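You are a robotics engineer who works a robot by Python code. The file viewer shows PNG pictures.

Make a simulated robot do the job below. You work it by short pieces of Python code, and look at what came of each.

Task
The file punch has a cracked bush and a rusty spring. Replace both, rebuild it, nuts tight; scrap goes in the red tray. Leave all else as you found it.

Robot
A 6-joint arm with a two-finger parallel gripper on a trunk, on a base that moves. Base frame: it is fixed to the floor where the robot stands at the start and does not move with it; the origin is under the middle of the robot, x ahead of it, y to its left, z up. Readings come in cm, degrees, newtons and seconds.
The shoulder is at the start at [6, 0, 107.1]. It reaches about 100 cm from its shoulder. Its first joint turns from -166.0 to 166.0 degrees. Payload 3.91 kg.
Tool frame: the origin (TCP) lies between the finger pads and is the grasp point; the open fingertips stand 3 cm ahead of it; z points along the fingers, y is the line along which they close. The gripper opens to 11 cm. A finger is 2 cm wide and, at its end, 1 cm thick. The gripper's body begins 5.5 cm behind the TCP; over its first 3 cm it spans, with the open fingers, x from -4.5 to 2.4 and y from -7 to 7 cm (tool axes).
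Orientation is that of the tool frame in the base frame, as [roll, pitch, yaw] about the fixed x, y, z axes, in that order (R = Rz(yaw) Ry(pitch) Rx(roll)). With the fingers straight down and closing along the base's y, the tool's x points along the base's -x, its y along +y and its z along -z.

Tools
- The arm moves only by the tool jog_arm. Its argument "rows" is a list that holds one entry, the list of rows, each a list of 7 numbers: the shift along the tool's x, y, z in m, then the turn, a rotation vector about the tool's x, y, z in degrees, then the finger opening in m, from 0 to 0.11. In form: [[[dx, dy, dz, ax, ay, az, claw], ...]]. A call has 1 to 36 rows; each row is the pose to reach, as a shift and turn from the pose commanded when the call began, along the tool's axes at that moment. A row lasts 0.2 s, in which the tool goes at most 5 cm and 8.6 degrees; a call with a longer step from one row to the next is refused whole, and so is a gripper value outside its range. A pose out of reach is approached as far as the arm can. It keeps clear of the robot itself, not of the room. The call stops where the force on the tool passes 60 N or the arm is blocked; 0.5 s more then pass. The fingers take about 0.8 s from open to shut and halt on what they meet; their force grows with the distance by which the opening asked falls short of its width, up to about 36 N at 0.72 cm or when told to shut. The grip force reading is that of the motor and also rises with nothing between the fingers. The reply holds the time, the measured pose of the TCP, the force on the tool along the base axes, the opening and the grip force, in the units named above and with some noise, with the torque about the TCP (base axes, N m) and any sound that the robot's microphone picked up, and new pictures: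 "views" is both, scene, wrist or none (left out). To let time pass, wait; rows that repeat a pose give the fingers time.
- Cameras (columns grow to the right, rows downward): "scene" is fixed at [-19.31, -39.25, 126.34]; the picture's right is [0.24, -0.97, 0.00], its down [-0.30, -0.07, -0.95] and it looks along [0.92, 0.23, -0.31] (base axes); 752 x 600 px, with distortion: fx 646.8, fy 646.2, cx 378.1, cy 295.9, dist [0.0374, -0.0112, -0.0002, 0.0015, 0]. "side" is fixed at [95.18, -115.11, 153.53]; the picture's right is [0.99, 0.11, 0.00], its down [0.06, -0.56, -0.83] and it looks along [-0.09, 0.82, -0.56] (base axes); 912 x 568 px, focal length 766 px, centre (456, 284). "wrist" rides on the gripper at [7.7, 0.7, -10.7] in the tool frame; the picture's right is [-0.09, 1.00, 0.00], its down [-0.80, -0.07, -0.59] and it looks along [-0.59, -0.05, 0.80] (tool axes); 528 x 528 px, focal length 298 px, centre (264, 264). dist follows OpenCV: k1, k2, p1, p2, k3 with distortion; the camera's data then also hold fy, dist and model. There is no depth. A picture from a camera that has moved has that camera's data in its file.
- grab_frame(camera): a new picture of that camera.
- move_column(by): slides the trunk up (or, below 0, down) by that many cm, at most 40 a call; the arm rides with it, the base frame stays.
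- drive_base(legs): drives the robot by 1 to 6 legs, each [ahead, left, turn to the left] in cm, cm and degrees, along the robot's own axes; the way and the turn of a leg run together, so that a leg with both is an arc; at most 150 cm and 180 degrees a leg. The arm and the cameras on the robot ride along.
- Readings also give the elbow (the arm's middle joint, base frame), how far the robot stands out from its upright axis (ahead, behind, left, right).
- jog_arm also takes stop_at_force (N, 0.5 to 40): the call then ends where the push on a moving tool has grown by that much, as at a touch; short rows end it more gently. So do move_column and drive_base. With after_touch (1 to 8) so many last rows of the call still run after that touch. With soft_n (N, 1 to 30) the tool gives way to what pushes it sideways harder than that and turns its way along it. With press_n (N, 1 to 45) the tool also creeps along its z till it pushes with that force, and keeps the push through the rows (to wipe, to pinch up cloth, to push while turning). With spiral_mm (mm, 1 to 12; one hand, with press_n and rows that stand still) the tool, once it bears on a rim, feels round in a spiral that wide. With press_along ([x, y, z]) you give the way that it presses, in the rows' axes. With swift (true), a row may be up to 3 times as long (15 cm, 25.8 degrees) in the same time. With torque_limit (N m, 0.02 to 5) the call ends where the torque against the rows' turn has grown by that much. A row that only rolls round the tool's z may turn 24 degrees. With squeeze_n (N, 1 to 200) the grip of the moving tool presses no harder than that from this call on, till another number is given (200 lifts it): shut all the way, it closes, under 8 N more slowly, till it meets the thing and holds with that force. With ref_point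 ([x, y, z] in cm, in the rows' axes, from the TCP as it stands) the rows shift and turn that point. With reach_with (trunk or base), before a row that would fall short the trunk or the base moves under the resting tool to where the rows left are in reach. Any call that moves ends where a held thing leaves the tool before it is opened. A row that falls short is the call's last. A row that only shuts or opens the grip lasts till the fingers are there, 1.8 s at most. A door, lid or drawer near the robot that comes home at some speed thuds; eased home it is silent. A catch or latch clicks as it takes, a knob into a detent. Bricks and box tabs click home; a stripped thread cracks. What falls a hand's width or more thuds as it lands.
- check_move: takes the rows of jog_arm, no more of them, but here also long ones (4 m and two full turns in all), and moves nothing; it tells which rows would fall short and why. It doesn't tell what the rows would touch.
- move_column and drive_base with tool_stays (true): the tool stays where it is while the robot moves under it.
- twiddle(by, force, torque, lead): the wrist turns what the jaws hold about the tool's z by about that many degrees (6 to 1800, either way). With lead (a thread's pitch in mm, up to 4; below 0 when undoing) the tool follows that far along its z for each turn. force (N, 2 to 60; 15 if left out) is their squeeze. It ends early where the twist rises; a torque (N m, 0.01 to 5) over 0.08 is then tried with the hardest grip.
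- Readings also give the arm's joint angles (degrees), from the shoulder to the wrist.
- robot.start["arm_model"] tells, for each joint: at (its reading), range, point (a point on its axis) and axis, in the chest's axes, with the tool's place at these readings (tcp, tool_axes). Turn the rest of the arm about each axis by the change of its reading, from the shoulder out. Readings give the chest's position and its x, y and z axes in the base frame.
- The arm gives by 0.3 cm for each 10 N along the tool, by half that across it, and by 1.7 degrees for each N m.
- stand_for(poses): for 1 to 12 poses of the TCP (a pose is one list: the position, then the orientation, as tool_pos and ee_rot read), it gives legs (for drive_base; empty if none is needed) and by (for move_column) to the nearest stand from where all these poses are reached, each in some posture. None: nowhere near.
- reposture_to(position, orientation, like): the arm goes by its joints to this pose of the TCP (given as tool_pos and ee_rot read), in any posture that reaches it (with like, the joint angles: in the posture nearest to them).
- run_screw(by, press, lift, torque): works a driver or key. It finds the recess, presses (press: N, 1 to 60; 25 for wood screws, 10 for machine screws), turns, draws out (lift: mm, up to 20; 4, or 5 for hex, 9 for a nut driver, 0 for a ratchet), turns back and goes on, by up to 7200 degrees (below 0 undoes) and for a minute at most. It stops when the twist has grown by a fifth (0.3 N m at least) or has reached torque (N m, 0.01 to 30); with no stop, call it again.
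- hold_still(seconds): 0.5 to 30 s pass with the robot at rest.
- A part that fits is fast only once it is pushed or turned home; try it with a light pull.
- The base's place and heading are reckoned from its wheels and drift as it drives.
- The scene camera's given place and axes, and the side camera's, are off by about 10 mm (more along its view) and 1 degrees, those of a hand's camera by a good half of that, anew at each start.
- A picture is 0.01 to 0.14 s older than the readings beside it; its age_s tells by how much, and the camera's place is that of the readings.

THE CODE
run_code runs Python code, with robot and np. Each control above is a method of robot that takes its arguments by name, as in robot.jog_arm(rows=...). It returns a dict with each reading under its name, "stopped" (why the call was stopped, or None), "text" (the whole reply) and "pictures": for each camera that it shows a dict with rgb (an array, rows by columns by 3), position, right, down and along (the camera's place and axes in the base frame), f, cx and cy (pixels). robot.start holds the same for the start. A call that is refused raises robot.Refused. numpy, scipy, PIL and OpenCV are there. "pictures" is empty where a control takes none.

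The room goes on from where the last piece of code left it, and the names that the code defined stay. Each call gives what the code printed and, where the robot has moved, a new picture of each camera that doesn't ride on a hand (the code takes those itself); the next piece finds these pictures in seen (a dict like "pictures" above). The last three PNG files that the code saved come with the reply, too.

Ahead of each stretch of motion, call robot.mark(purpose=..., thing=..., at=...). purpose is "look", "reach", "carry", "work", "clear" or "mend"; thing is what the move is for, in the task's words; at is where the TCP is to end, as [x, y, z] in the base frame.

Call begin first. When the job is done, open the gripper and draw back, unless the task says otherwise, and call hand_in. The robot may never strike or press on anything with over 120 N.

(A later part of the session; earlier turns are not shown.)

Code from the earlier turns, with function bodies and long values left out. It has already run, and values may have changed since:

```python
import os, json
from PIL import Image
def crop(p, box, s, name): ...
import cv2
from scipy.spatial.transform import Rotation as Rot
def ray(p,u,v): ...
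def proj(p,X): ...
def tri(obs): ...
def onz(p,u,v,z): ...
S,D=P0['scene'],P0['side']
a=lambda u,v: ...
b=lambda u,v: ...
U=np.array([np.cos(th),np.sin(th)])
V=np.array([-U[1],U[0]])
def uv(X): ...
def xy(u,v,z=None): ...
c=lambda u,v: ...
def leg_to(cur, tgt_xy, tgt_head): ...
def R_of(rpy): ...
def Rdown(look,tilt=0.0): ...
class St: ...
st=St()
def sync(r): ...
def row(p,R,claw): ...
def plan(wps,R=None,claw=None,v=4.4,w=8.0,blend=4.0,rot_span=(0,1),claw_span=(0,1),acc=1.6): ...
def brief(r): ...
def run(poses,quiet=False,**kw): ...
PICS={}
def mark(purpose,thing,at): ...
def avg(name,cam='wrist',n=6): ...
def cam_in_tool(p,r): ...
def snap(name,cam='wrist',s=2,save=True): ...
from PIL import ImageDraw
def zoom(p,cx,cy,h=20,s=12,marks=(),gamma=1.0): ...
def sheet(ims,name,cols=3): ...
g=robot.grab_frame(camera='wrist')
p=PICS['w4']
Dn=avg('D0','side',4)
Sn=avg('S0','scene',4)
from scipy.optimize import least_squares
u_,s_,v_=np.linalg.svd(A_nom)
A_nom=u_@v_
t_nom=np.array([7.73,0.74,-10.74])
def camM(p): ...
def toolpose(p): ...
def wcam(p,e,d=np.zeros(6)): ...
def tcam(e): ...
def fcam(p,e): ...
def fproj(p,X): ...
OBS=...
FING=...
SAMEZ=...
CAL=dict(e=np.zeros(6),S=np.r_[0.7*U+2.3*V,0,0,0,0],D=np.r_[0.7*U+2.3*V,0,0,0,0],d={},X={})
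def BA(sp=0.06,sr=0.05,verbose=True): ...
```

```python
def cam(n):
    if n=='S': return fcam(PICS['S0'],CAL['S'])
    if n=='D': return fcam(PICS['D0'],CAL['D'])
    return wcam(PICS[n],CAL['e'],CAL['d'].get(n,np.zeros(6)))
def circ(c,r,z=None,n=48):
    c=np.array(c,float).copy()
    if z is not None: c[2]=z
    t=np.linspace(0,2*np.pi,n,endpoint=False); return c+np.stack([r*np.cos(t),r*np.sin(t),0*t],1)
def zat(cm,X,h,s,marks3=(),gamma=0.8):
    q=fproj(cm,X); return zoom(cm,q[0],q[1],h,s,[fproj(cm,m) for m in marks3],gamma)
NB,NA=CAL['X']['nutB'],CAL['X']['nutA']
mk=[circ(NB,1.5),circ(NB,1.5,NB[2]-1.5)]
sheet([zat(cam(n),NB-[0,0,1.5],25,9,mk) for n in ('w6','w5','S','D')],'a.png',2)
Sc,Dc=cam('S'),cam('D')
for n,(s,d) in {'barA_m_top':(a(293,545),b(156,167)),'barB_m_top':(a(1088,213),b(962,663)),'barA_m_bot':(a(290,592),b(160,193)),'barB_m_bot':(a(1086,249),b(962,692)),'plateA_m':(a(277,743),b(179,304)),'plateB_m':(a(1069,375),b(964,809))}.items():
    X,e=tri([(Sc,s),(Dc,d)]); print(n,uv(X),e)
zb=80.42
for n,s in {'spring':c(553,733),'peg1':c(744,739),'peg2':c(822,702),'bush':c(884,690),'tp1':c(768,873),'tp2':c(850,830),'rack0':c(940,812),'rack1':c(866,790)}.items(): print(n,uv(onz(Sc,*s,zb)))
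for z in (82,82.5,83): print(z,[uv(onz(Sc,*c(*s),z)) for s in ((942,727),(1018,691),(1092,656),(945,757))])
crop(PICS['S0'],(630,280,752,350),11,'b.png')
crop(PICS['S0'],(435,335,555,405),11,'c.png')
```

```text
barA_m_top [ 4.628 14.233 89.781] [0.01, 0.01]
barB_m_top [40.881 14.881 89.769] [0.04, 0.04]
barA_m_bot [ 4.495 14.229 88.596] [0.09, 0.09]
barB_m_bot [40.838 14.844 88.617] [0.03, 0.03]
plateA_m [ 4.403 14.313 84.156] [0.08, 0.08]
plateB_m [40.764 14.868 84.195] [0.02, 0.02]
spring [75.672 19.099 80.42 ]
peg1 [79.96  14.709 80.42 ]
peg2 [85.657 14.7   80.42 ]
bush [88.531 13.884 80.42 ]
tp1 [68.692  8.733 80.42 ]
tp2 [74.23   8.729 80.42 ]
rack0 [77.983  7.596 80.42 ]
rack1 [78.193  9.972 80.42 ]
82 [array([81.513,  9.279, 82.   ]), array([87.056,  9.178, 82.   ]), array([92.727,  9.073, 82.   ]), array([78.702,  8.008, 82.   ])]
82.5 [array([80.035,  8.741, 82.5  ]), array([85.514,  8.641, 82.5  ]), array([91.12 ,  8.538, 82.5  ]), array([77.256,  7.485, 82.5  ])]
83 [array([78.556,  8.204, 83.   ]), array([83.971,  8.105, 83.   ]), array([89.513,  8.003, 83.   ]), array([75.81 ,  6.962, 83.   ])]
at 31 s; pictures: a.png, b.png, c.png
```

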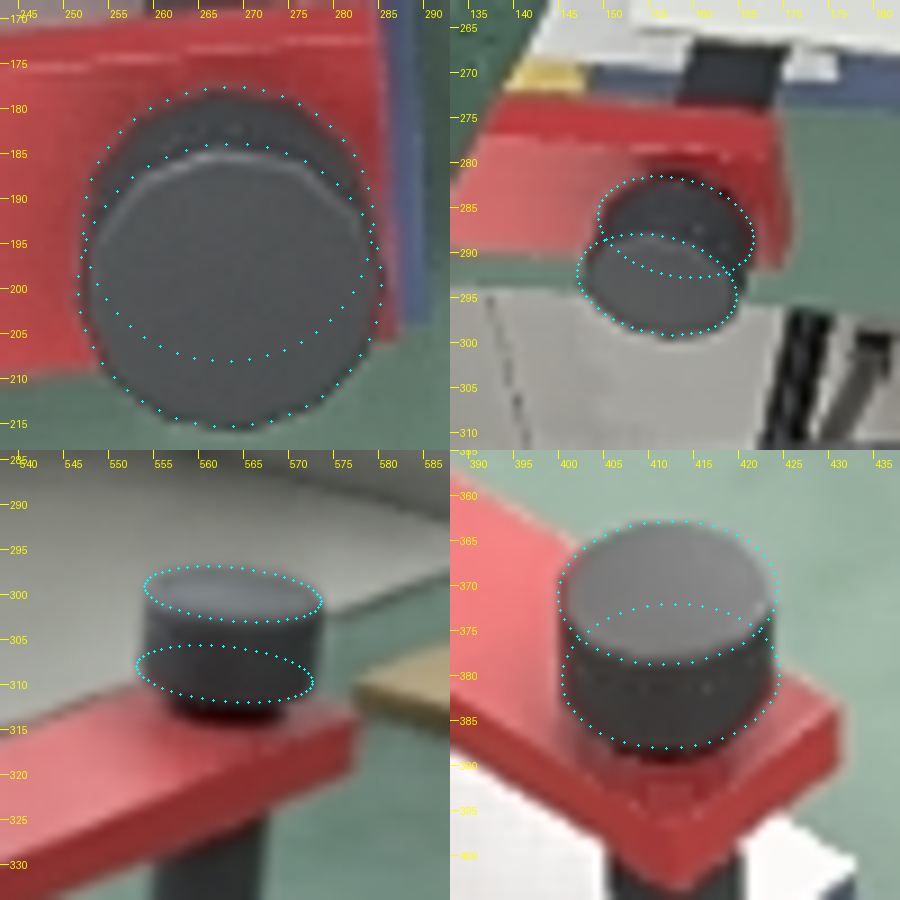

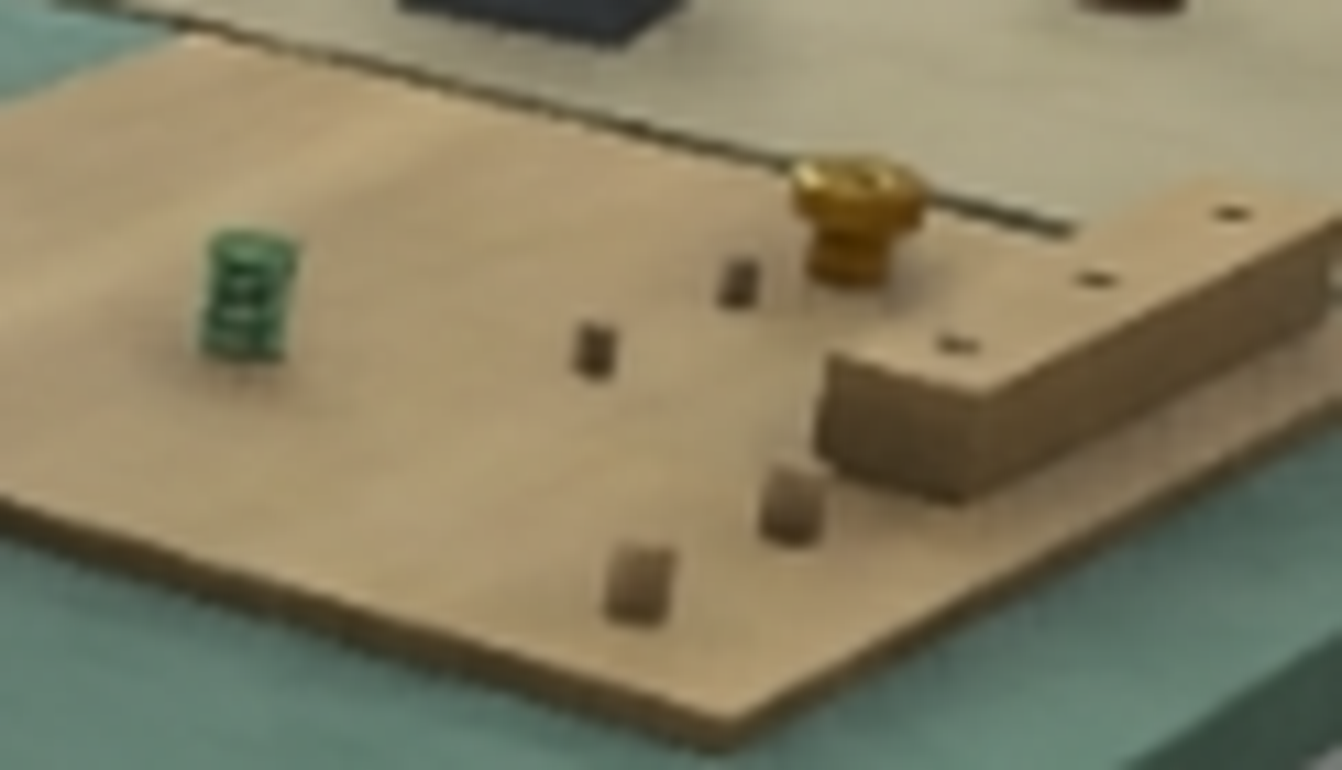

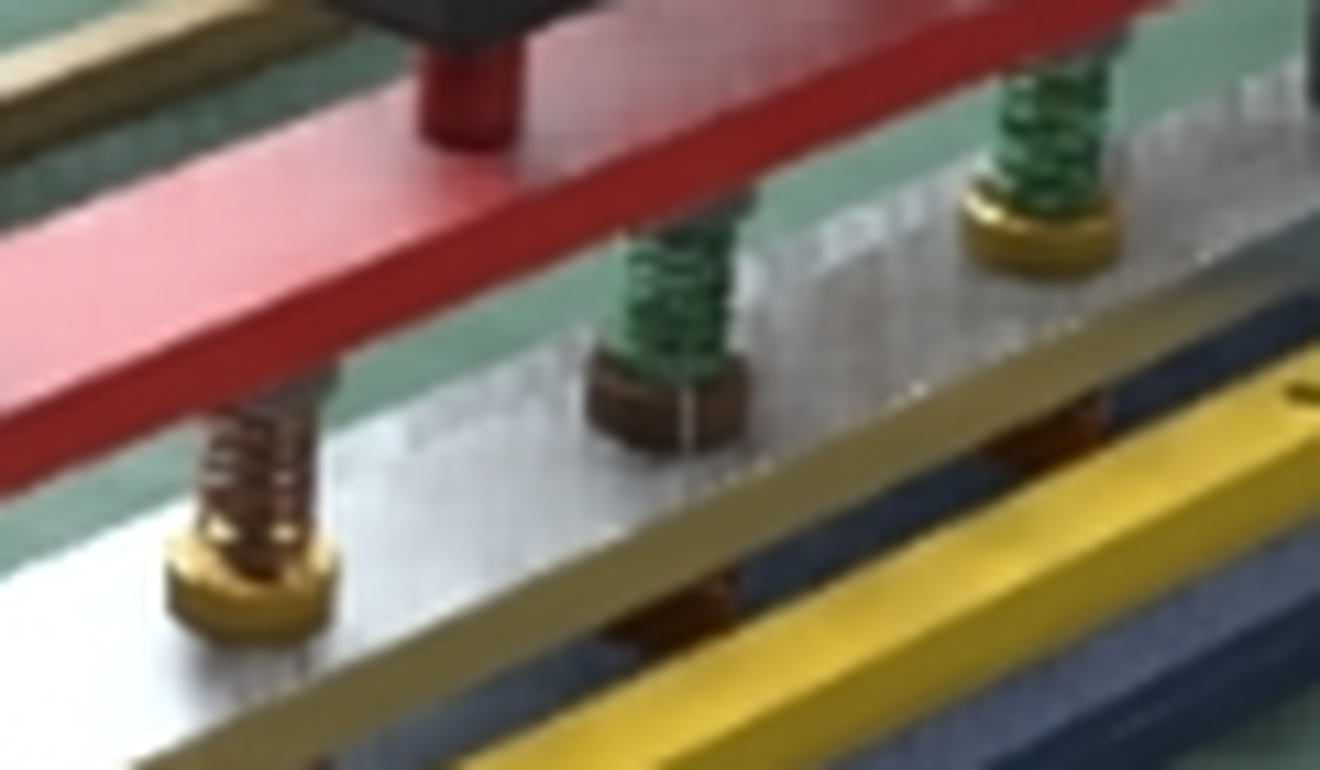

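```python
RD=Rdown(-90)
for n,X in {'nutA':NA+[0,0,1.25],'nutA up':NA+[0,0,5],'rack':xy(80.6,8.95,87),'rack up':xy(80.6,8.95,94),'bush':xy(88.5,14.4,84.5),'bush up':xy(88.5,14.4,94),'tray':xy(13,48,85)}.items():
    print(n,robot.check_move(rows=[[row(X,RD,5)]])['text'])
TN=[]
def here(name=None,save=False):
    p=snap(name or 'tmp',save=save); tp,Rt=toolpose(p)
    TN.append(cam_in_tool(p,p['r'])[0])
    print('true',uv(tp),'err vs cmd (uvz)',uv(tp)-uv(st.p),'rot err',(Rot.from_matrix(Rt)*st.R.inv()).as_rotvec(degrees=True))
    return tp
mark('reach','near nut',NB+[0,0,1.25])
tgt=NB+[0,0,4.6]
r=run(plan([NB+[0,0,8],tgt],RD,claw=4.6,blend=3)); tp=here('w7',True)
sheet([zat(cam('w7'),NB-[0,0,0.7],40,11,[circ(NB,1.45),circ(NB,1.45,NB[2]-1.5)])],'a.png',1)
```

```text
nutA every row is in reach
nutA up every row is in reach
rack every row is in reach
rack up every row is in reach
bush every row is in reach
bush up every row is in reach
tray every row is in reach
t 32.8 uvz [38.998 16.458 96.6  ] rot [-179.8, -0.3, 55.7] F [0.5, -0.2, -0.7] M [0.0, 0.02, 0.01] open 5.0 grip 0.0 stop: None {"joints allow a turn about the tool's z of": [170.0, -160.0], 'stops so far': 1}
true [38.989 16.48  96.698] err vs cmd (uvz) [-0.106 -0.019  0.187] rot err [ 0.346 -0.068  0.079]
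at 33 s; pictures: scene, side, w7.png, a.png
```

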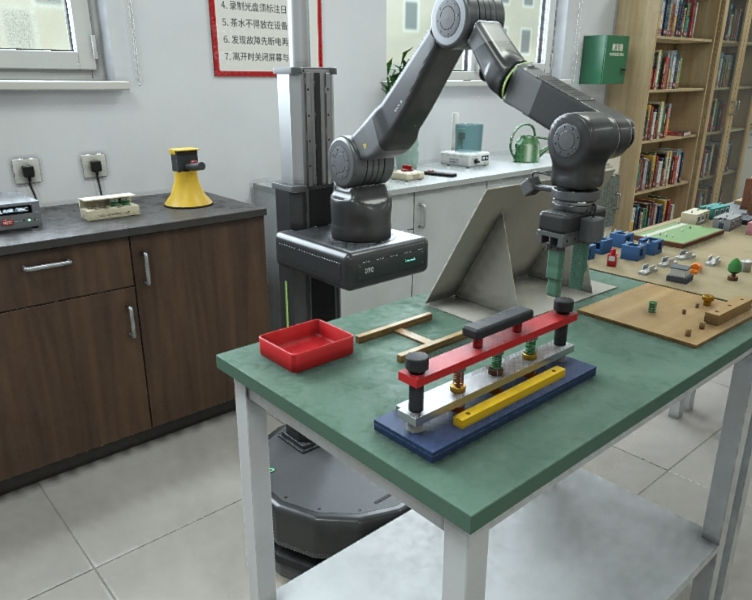

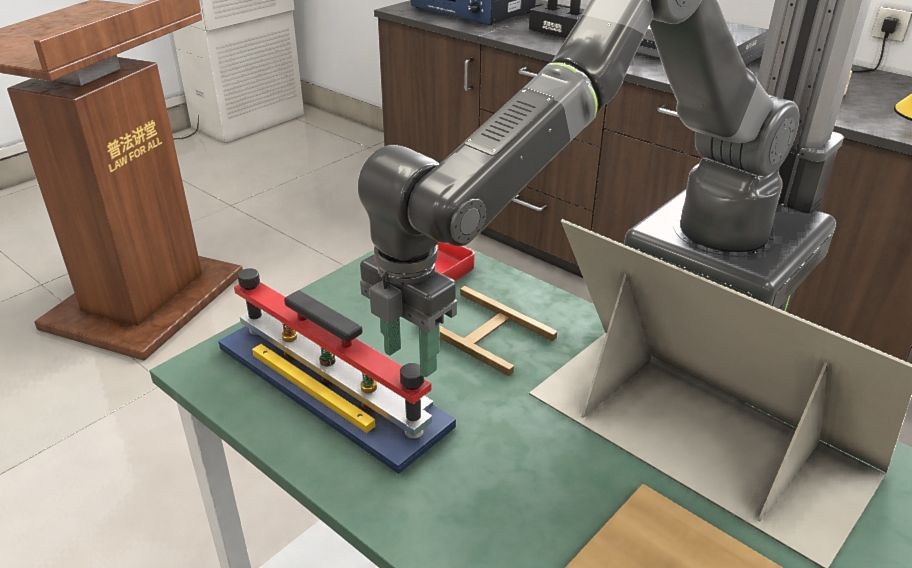

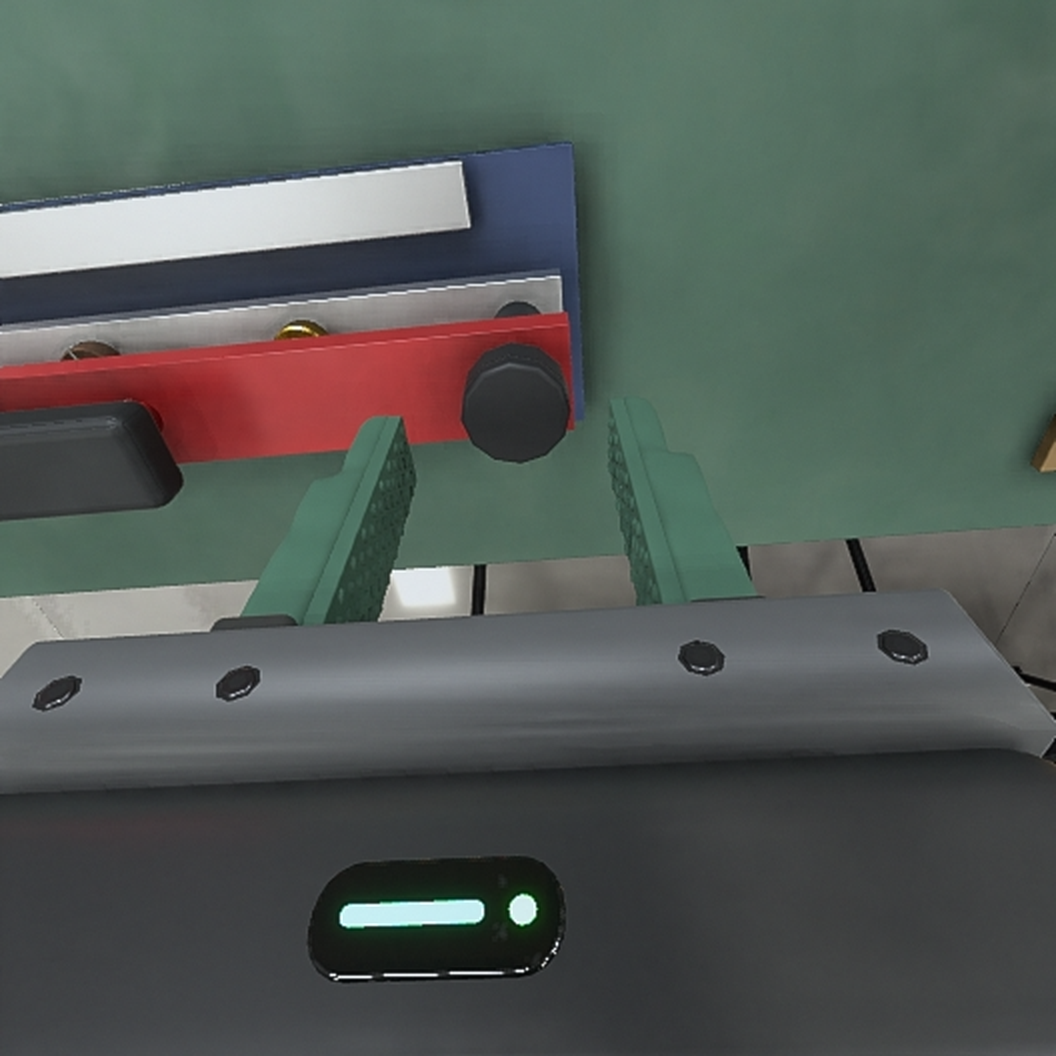

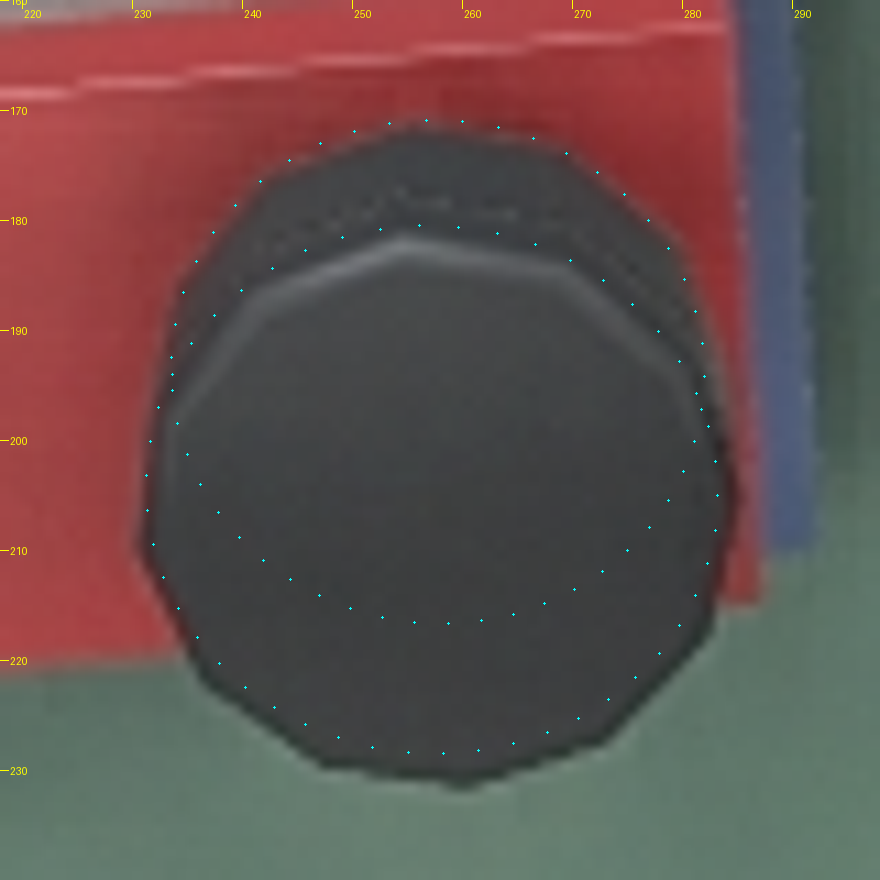

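```python
c7=cam('w7'); c6=cam('w6')
sheet([zoom(c7,286,75,12,16,[fproj(c7,CAL['X']['bBp'])]),zoom(c7,289,211,12,16,[fproj(c7,CAL['X']['bBm'])]),zoom(c7,520,230,12,16,[fproj(c7,CAL['X']['Bm'])]),zoom(c7,282,160,12,16),zoom(c7,232,85,12,16),zoom(c7,234,112,12,16),zoom(c7,203,220,18,11),zoom(c7,307,218,21,9),zoom(c6,284,172,12,16)],'a.png')
print(Rot.from_matrix(toolpose(PICS['w7'])[1]).as_euler('xyz',degrees=True))
```

```text
[-179.86    -0.324   55.503]
at 33 s; pictures: a.png
```

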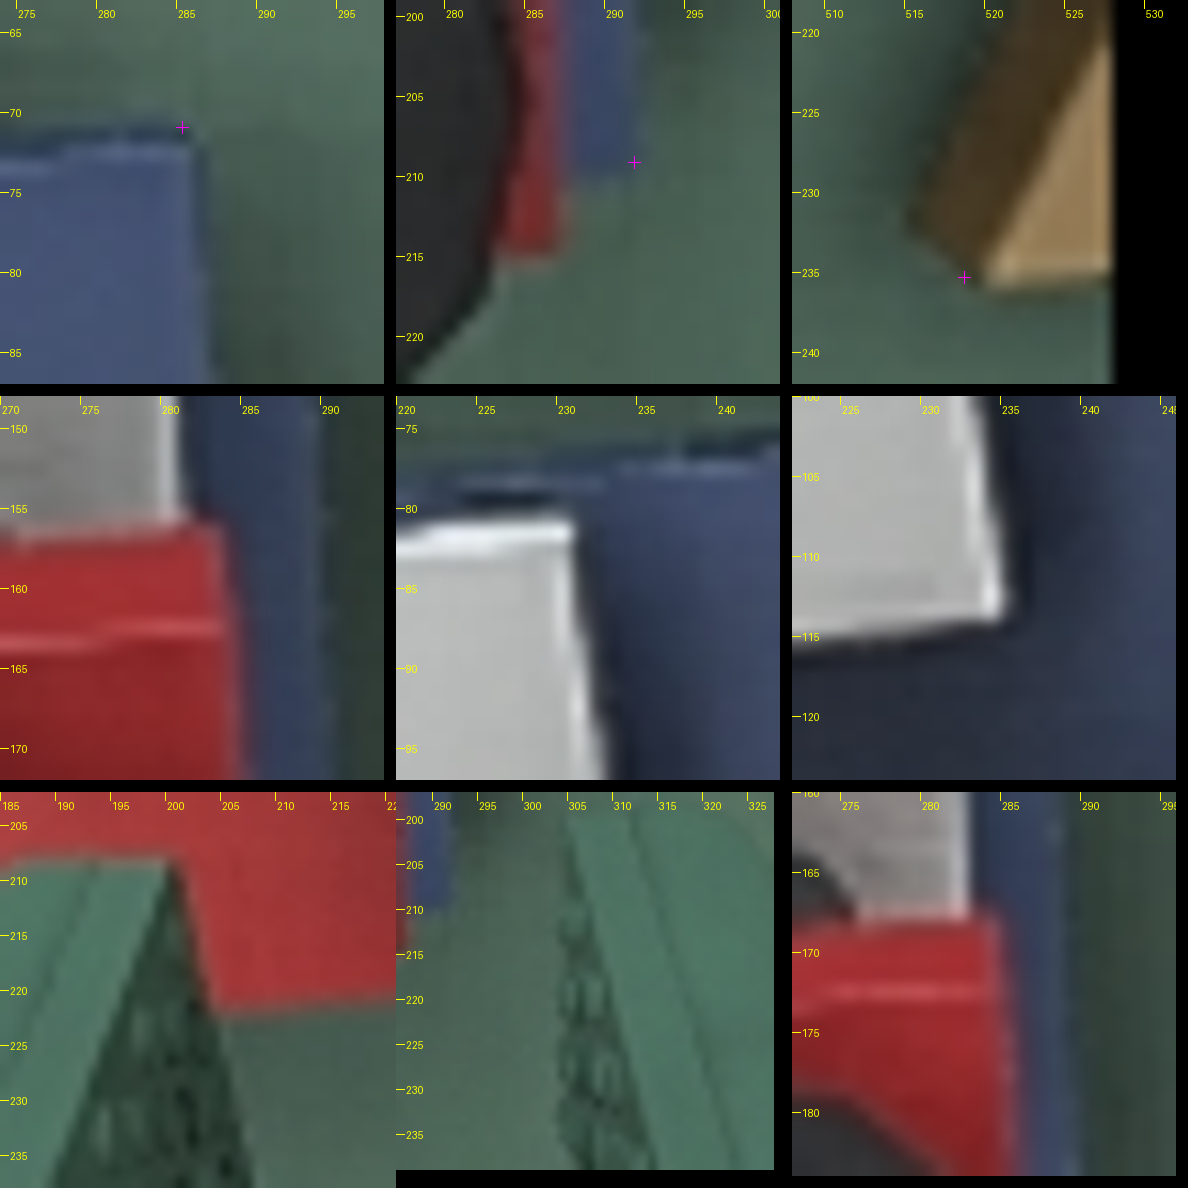

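```python
tp=here('w7b')
print(PICS['w7']['age_s'],PICS['w7b']['age_s'],PICS['w7']['position'],PICS['w7b']['position'])
g1=cv2.cvtColor(PICS['w7']['rgb'],cv2.COLOR_RGB2GRAY); g2=cv2.cvtColor(PICS['w7b']['rgb'],cv2.COLOR_RGB2GRAY)
def track(g1,g2,pts,win=21):
    g2=np.clip(g2.astype(float)*g1.mean()/g2.mean(),0,255).astype(np.uint8)
    q,stt,_=cv2.calcOpticalFlowPyrLK(g1,g2,np.float32(pts).reshape(-1,1,2),None,winSize=(win,win),maxLevel=2); return q.reshape(-1,2)
pp=np.array([(286,72),(231,81),(235,114),(283,156),(520,236),(201,208),(305,199),(260,230)],float)
print(track(g1,g2,pp)-pp)
```

```text
true [38.989 16.48  96.698] err vs cmd (uvz) [-0.106 -0.019  0.187] rot err [ 0.346 -0.068  0.079]
0.021 0.021 [ 87.93 -37.77 107.48] [ 87.93 -37.77 107.48]
[[ 0.047 -0.074]
 [-0.005  0.   ]
 [-0.009 -0.004]
 [-0.004 -0.018]
 [ 0.013  0.01 ]
 [-0.002 -0.012]
 [ 0.078  0.113]
 [ 0.003  0.006]]
at 33 s; pictures: none, as the robot has not moved
```

```python
OBS['w7']={'nutB':(257.7,206.3),'bBp':(286.3,72.0),'bBm':(292.6,210.0),'Bm':(519.8,236.3),'barBm':(287.5,215.2),'barBp':(284.3,162.3),'st1':(231.0,80.5),'st2':(235.2,114.0)}
OBS['w6'].update({'barBm':(287.3,205.8),'barBp':(285.0,172.2),'st1':(248.6,114.0),'st2':(251.0,136.8)})
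OBS['D'].update({'barBm':b(962,663)}); OBS['S'].update({'barBm':a(1088,213)}); OBS['w5'].update({'barBm':(170.2,291.8)})
SAMEZ+= [['barBm','barBp'],['st1','st2']]
BA()
NB,NA=CAL['X']['nutB'],CAL['X']['nutA']
```

```text
cost 23.029088114479613 105
e [-0.462  0.343  0.188 -0.02  -0.111 -0.329] sd [0.052 0.03  0.06  0.078 0.099 0.089] finger [0.96 0.04]
S [ 0.374  0.121 -0.603 -0.421  0.567  0.545] D [ 1.722  0.356  0.187  0.33  -0.292  0.512]
w4 [-0.039 -0.018  0.017 -0.002  0.025 -0.009]
w5 [-0.001  0.014  0.033  0.005  0.014 -0.019]
w6 [ 0.034 -0.021 -0.015 -0.02  -0.025  0.018]
w7 [ 0.004  0.024 -0.035  0.024  0.004 -0.004]
w4 {'H2ap': [0.6, -0.2], 'H2am': [-0.2, -0.3], 'H1ap': [0.2, 0.2], 'H1am': [-0.1, 0.1], 'bAp': [-0.1, 0.1], 'T2': [-0.0, 0.4]}
w5 {'H2ap': [-0.1, -0.0], 'H2am': [-0.2, 0.1], 'H2bp': [0.2, 0.1], 'H2bm': [0.2, -0.2], 'H1ap': [-0.0, 0.2], 'H1am': [-0.1, -0.1], 'H1bp': [0.2, -0.0], 'H1bm': [0.1, -0.2], 'nutB': [0.2, -0.0], 'Bm': [0.2, 0.0], 'peg1': [-0.4, 0.2], 'barBm': [-0.4, 0.0]}
w6 {'nutB': [-0.1, -0.2], 'bBp': [0.3, 0.2], 'bBm': [0.1, 0.1], 'Bm': [0.2, 0.2], 'T1': [0.2, -0.2], 'peg1': [0.0, -0.3], 'barBm': [0.1, 0.1], 'barBp': [0.1, -0.2], 'st1': [-0.2, 0.4], 'st2': [-0.3, -0.2]}
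D {'H1am': [0.1, 0.5], 'H1ap': [0.3, 0.1], 'H1bm': [-0.1, 0.1], 'H1bp': [-0.1, -0.2], 'H2ap': [0.4, 0.1], 'H2bm': [-0.3, -0.3], 'H2bp': [0.0, -0.2], 'T1': [-0.2, -0.0], 'bBp': [0.1, -0.1], 'nutB': [0.3, 0.2], 'nutA': [-0.0, 0.0], 'bBm': [0.2, 0.1], 'bAm': [0.0, -0.2], 'Bp': [-0.0, 0.1], 'barBm': [-0.4, -0.3]}
S {'H1ap': [-0.1, -0.3], 'H1am': [0.2, 0.2], 'H2ap': [-0.5, -0.4], 'H2am': [-0.2, 0.1], 'H2bp': [-0.2, 0.3], 'H2bm': [0.3, 0.0], 'T1': [-0.1, -0.0], 'T2': [0.2, 0.0], 'bAp': [0.1, 0.1], 'nutB': [-0.4, -0.0], 'nutA': [-0.0, -0.1], 'bBm': [-0.1, 0.1], 'bAm': [0.1, 0.0], 'Bp': [-0.1, -0.2], 'Bm': [-0.2, 0.0], 'peg1': [0.3, -0.0], 'barBm': [0.4, 0.1]}
w7 {'nutB': [-0.1, 0.3], 'bBp': [-0.2, -0.1], 'bBm': [-0.2, -0.0], 'Bm': [-0.2, -0.1], 'barBm': [0.2, -0.3], 'barBp': [-0.0, 0.1], 'st1': [0.2, -0.3], 'st2': [0.2, 0.1]}
11.0 [[-0.1, -0.0], [-0.3, 0.3], [-0.1, -0.1], [-0.1, -0.1]]
7.0 [[0.3, 0.0], [0.2, 0.3], [-0.4, 0.1], [0.3, -0.4]]
Bm [65.168  5.657 80.518] [0.088 0.137 0.162]
Bp [65.441 29.663 80.517] [0.101 0.106 0.162]
H1am [21.173 34.832 81.128] [0.096 0.066 0.155]
H1ap [21.149 36.003 81.116] [0.096 0.066 0.156]
H1bm [40.211 35.047 81.124] [0.071 0.07  0.155]
H1bp [40.185 36.255 81.12 ] [0.071 0.069 0.155]
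H2am [21.058 45.886 81.123] [0.092 0.071 0.156]
H2ap [21.028 47.049 81.116] [0.091 0.072 0.156]
H2bm [40.106 46.086 81.12 ] [0.07  0.061 0.155]
H2bp [40.1   47.252 81.122] [0.069 0.06  0.156]
T1 [-0.235  0.771 79.661] [0.203 0.108 0.172]
T2 [-0.882 58.595 79.656] [0.145 0.142 0.173]
bAm [ 3.597 10.432 81.5  ] [0.178 0.105 0.164]
bAp [ 3.374 21.292 81.504] [0.172 0.098 0.164]
bBm [41.677 10.983 81.505] [0.073 0.083 0.164]
bBp [41.486 22.021 81.501] [0.056 0.056 0.165]
barBm [40.849 14.805 89.893] [0.066 0.073 0.145]
barBp [40.762 18.176 89.893] [0.059 0.063 0.147]
nutA [ 5.963 15.94  91.99 ] [0.166 0.099 0.143]
nutB [39.106 16.524 91.992] [0.067 0.066 0.141]
peg1 [68.211  8.573 81.731] [0.098 0.141 0.171]
st1 [37.521 21.894 82.412] [0.084 0.057 0.477]
st2 [37.524 19.702 82.413] [0.102 0.075 0.477]
at 33 s; pictures: none, as the robot has not moved
```

```python
def rel(target,Rt=None,name='tmp'):
    """command that brings the true pose (from the hand picture's data) to the target"""
    p=robot.grab_frame(camera='wrist')['pictures']['wrist']; tp,Rm=toolpose(p)
    pc=st.p+(np.array(target)-tp)
    return pc, (None if Rt is None else Rt*Rot.from_matrix(Rm).inv()*st.R)
def grip(claw,n=1,**kw):
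    return run([(st.p,st.R,claw)]*n,**kw)
pc,Rc=rel(NB+[0,0,1.3],Rdown(-104))
st.claw=4.4
mark('reach','near nut',NB+[0,0,1.3])
r=run(plan([pc],Rc,v=1.5,w=5)); tp=here('w8')
print('off nut',uv(tp)-uv(NB))
sheet([zat(cam('w8'),NB-[0,0,0.7],70,7,[circ(NB,1.5),circ(NB,1.5,NB[2]-1.5)])],'a.png',1)
```

```text
t 34.0 uvz [39.088 16.398 93.03 ] rot [179.9, 0.2, 41.2] F [0.0, 0.2, -0.9] M [0.0, 0.03, 0.0] open 4.4 grip 0.1 stop: None {"joints allow a turn about the tool's z of": [160.0, -180.0], 'stops so far': 1}
true [39.255 16.615 93.163] err vs cmd (uvz) [0.043 0.073 0.058] rot err [ 0.057  0.052 -0.125]
off nut [0.149 0.091 1.171]
at 34 s; pictures: scene, side, a.png
```

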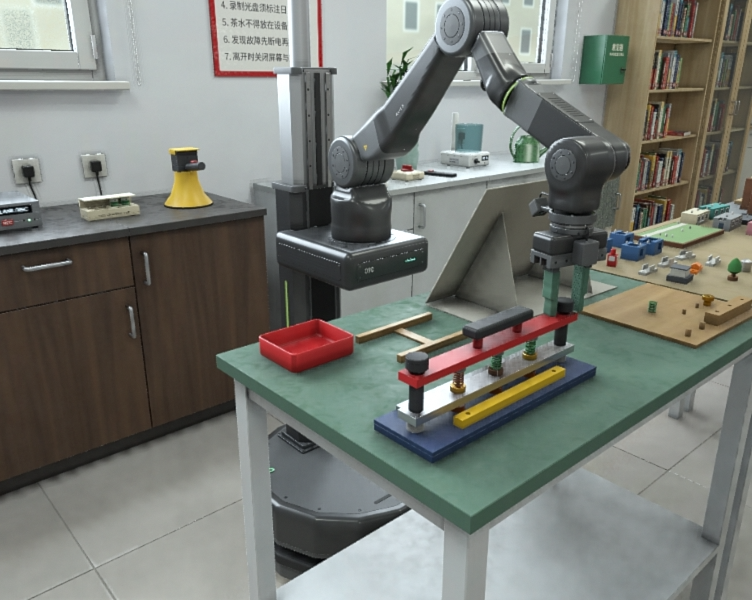

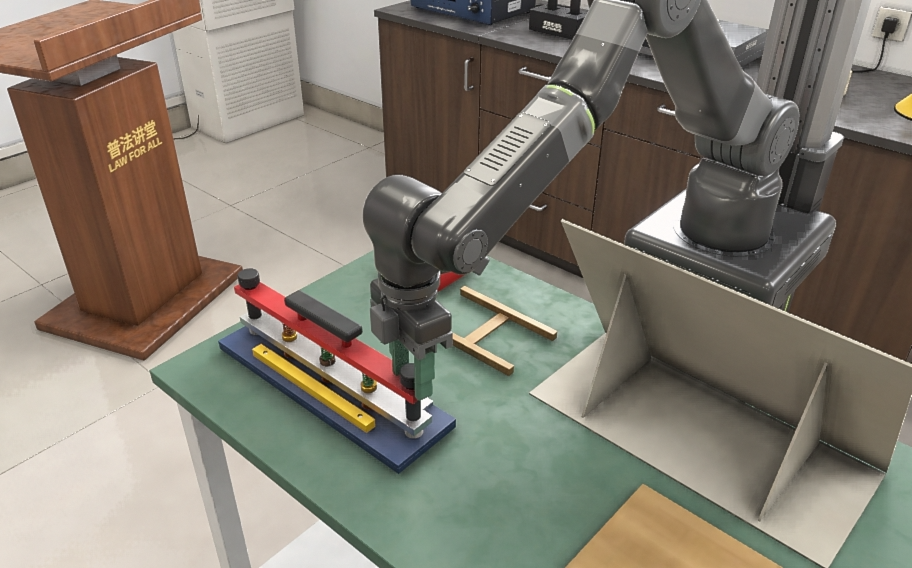

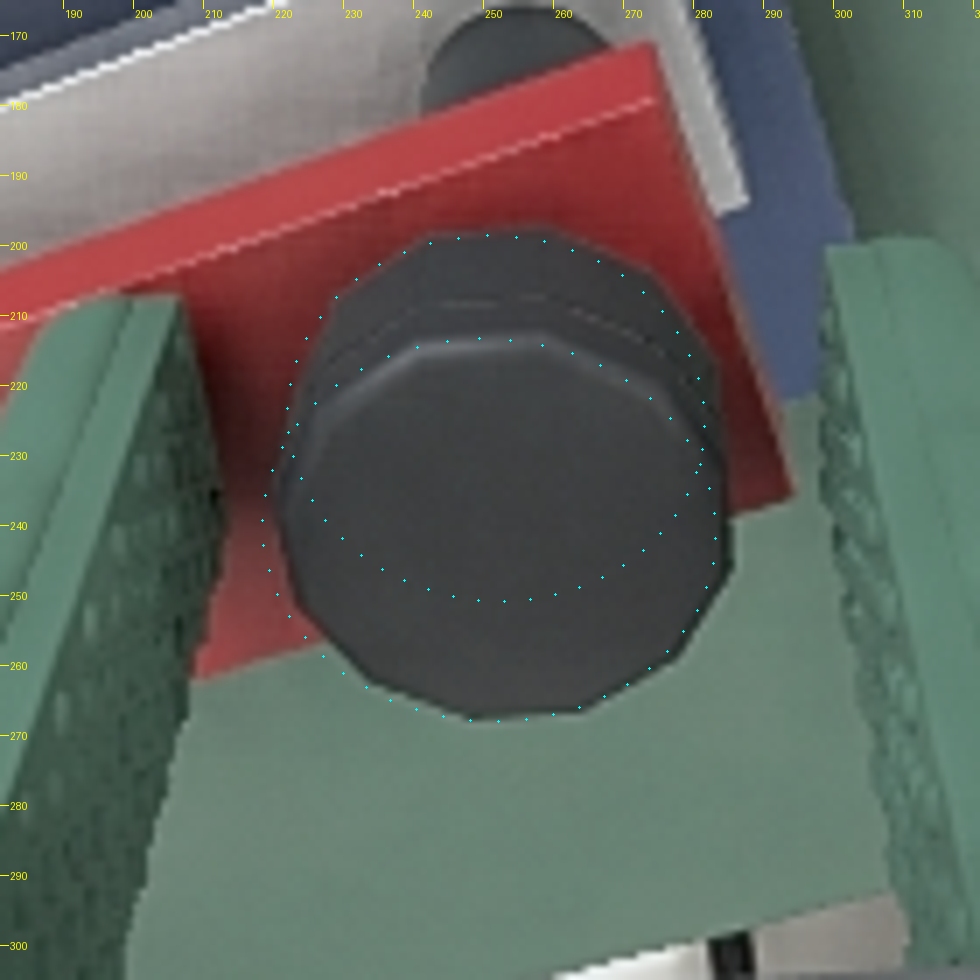

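```python
def intool(u,v,z): return onz(tcam(CAL['e']),u,v,z)
o=intool(253.0,240.0,1.13); print(o)
mark('work','near nut',NB+[0,0,1.2])
pc=st.p+st.R.apply([o[0],o[1],0])
r=run([(pc,st.R,0.0)]*6)
for da in (2,3):
    r=run([(st.p,st.R*Rot.from_euler('z',-da,degrees=True),0.0)])
tp=here('w9')
sheet([zat(cam('w9'),NB-[0,0,0.7],70,7,[circ(NB,1.5)])],'a.png',1)
```

```text
[ 0.035 -0.011  1.13 ]
t 35.7 uvz [39.085 16.384 93.05 ] rot [179.9, 0.3, 41.3] F [1.0, 0.1, 0.2] M [0.0, -0.03, 0.03] open 2.93 grip 35.7 stop: None {'mean force': [0.48, -0.52, 0.14], "joints allow a turn about the tool's z of": [160.0, -180.0], 'stops so far': 1}
t 36.2 uvz [39.085 16.384 93.05 ] rot [179.7, 0.3, 43.0] F [1.0, -2.4, 0.1] M [-0.09, -0.08, -0.13] open 2.93 grip 36.2 stop: None {"joints allow a turn about the tool's z of": [160.0, -180.0], 'stops so far': 1}
t 36.6 uvz [39.085 16.384 93.05 ] rot [179.9, 0.3, 45.9] F [-1.0, -0.8, -0.8] M [0.13, 0.12, -0.1] open 2.93 grip 36.2 stop: None {"joints allow a turn about the tool's z of": [160.0, -170.0], 'stops so far': 1}
true [39.292 16.527 93.104] err vs cmd (uvz) [ 0.082 -0.051 -0.001] rot err [-0.017 -0.208 -0.539]
at 37 s; pictures: scene, side, a.png
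```

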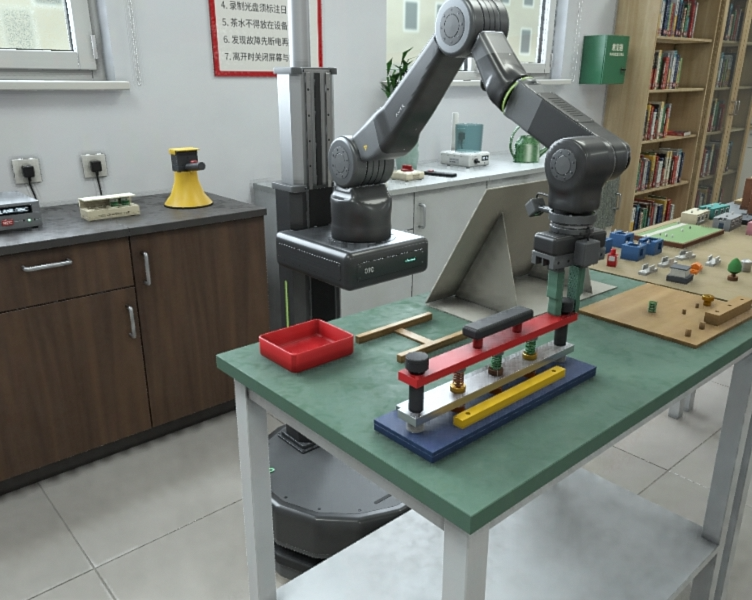

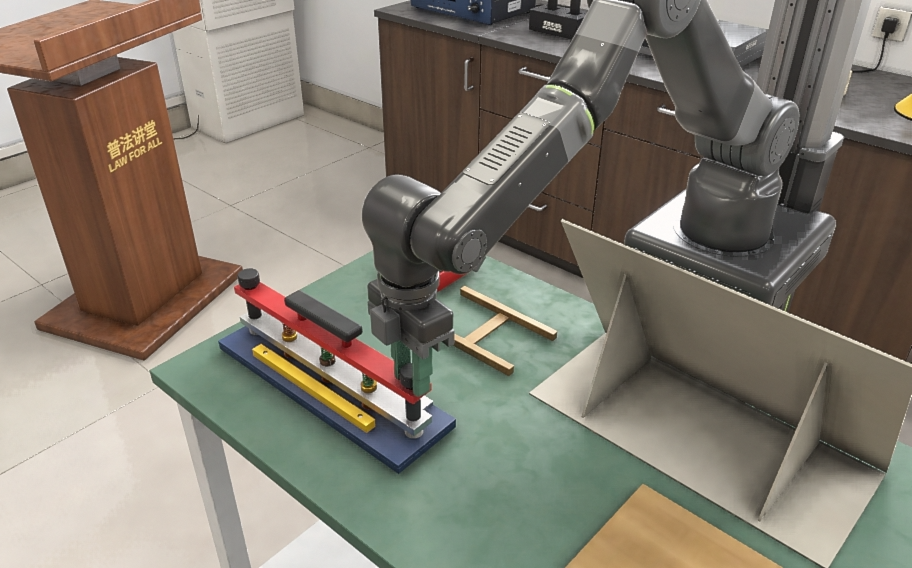

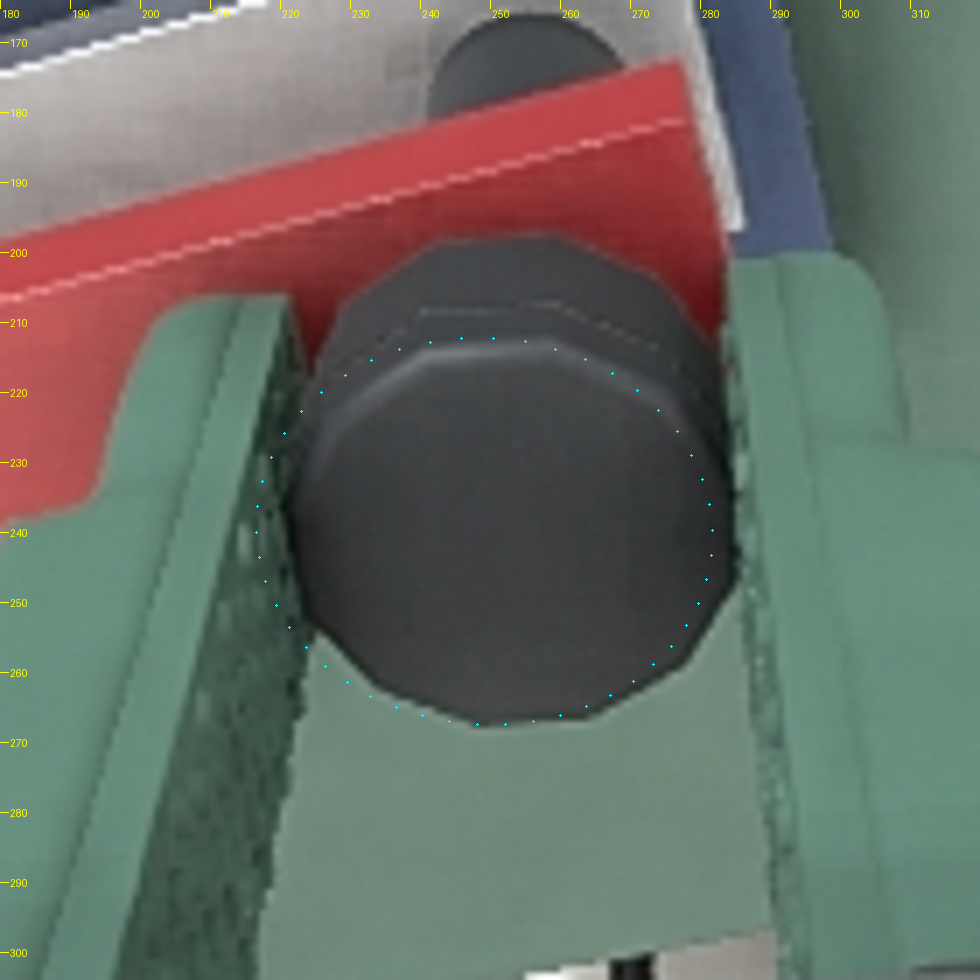

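```python
r=robot.twiddle(by=-360,force=15,torque=0.3,lead=-2.0); print(r['text']); sync(r); st.claw=r['opening']
tp=here('w10')
Dn=avg('Dx','side',3); Sn=avg('Sx','scene',3)
sheet([zoom(cam('w10'),253,232,70,7,gamma=0.8),zoom(Sn,564,302,35,14),zoom(Dn,412,378,35,14)],'a.png',2)
```

```text
clock: 70.6
tool_pos: [83.11, -43.7, 93.29]
ee_rot: [179.3, 0.4, 46.7]
force: [0.5, 0.2, 0.3]
mean force: [-0.16, -0.53, -0.18]
moment: [0.0, 0.03, -0.02]
opening: 4.58
grip_force: 0.0
joint angles: [4.7, 58.0, 0.0, 57.8, 0.8, 63.6, 4.2]
elbow: [106.89, -23.68, 134.32]
trunk travel left (down, up): [-48.6, 5.4]
robot x, y, heading: [131.51, 7.65, -124.1]
stands out: [74.5, 28.0, 28.0, 28.0]
chest position: [131.41, 7.54, 107.07]
chest axes: [[-0.5584, -0.8296, -0.0019], [0.8296, -0.5584, 0.0003], [-0.0013, -0.0014, 1.0]]
stops so far: 1
fingers rolled: -360.0
strokes: 4
true [39.186 16.541 93.18 ] err vs cmd (uvz) [ 0.045  0.008 -0.11 ] rot err [-0.139  0.013 -0.   ]
at 71 s; pictures: scene, side, a.png
```

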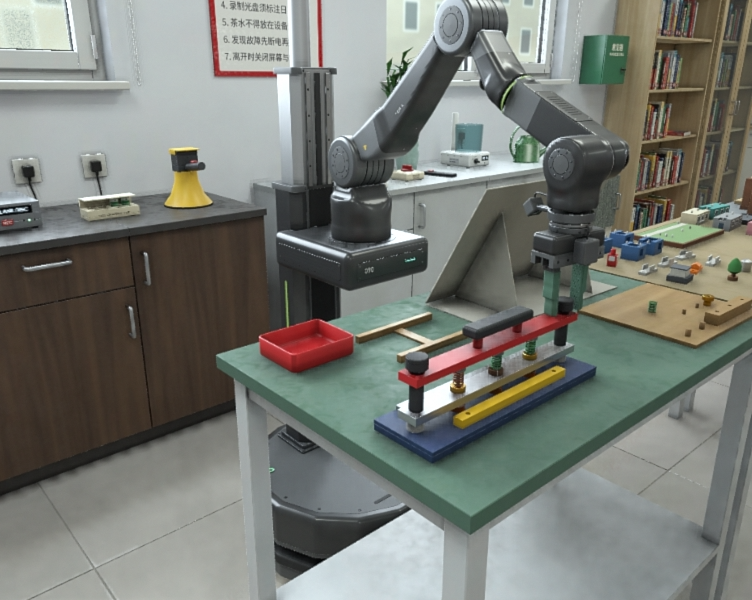

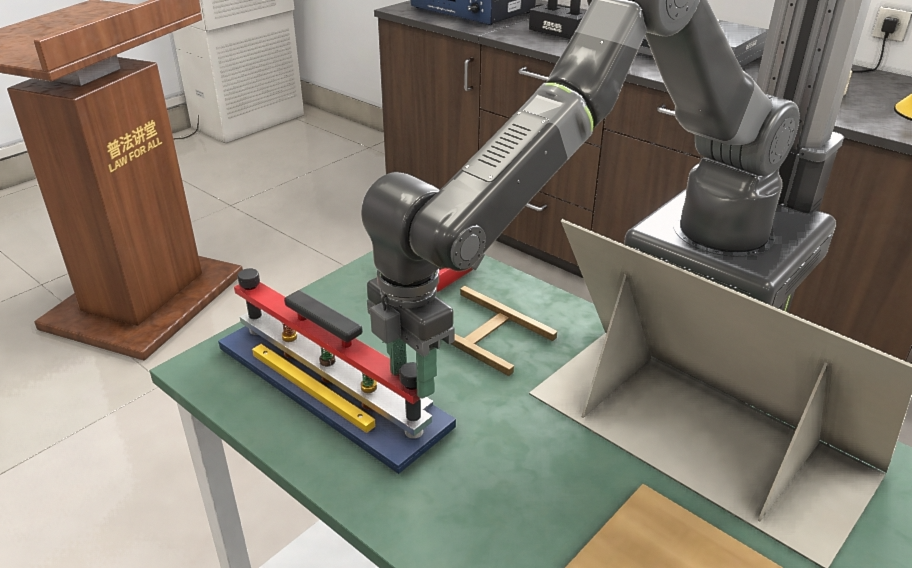

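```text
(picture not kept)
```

```python
def edge_row(p,x0,x1,y0,y1):
    g=p['rgb'].astype(float).mean(2)[y0:y1,x0:x1].mean(1); d=np.abs(np.diff(g)); k=d.argmax(); w=d[max(k-1,0):k+2]; ii=np.arange(max(k-1,0),max(k-1,0)+len(w))
    return y0+1+(w*ii).sum()/w.sum()
for nm,(a0,a1),box in (('S',('S0','Sx'),(560,567,292,300)),('S',('S0','Sx'),(560,567,299,306)),('D',('D0','Dx'),(408,414,358,367)),('D',('D0','Dx'),(408,414,374,382))):
    cm=cam(nm); k=(fproj(cm,NB+[0,0,1])-fproj(cm,NB))[1]
    print(nm,(edge_row(PICS[a1],*box)-edge_row(PICS[a0],*box))/k)
mark('work','near nut',NB+[0,0,2])
r=robot.twiddle(by=-1800,force=15,lead=-1.4); print(r['text']); sync(r); st.claw=r['opening']
tp=here('w11')
Dn=avg('Dx','side',3); Sn=avg('Sx','scene',3)
sheet([zoom(cam('w11'),253,232,70,5,gamma=0.8),zoom(Sn,564,302,35,10),zoom(Dn,412,378,35,10)],'a.png',2)
```

```text
S 0.10772014764651057
S 0.15193421643994393
D 0.12225640772650914
D 0.14582070556920074
clock: 134.1
tool_pos: [83.04, -43.8, 93.54]
ee_rot: [179.9, 0.4, -163.3]
force: [0.5, 0.5, 0.1]
mean force: [-0.17, 0.24, -0.05]
moment: [0.0, -0.01, -0.01]
opening: 4.58
grip_force: 0.0
joint angles: [4.5, 58.2, 0.0, 56.9, 0.2, 65.2, -145.2]
elbow: [106.87, -23.58, 134.1]
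trunk travel left (down, up): [-48.6, 5.4]
robot x, y, heading: [131.51, 7.65, -124.1]
stands out: [77.9, 28.0, 28.0, 28.0]
chest position: [131.41, 7.53, 107.07]
chest axes: [[-0.5584, -0.8296, -0.0019], [0.8296, -0.5584, 0.0003], [-0.0013, -0.0014, 1.0]]
stops so far: 1
fingers rolled: -870.0
strokes: 6
true [39.322 16.466 93.718] err vs cmd (uvz) [0.182 0.056 0.178] rot err [ 0.029 -0.029 -0.108]
at 134 s; pictures: scene, side, a.png
```

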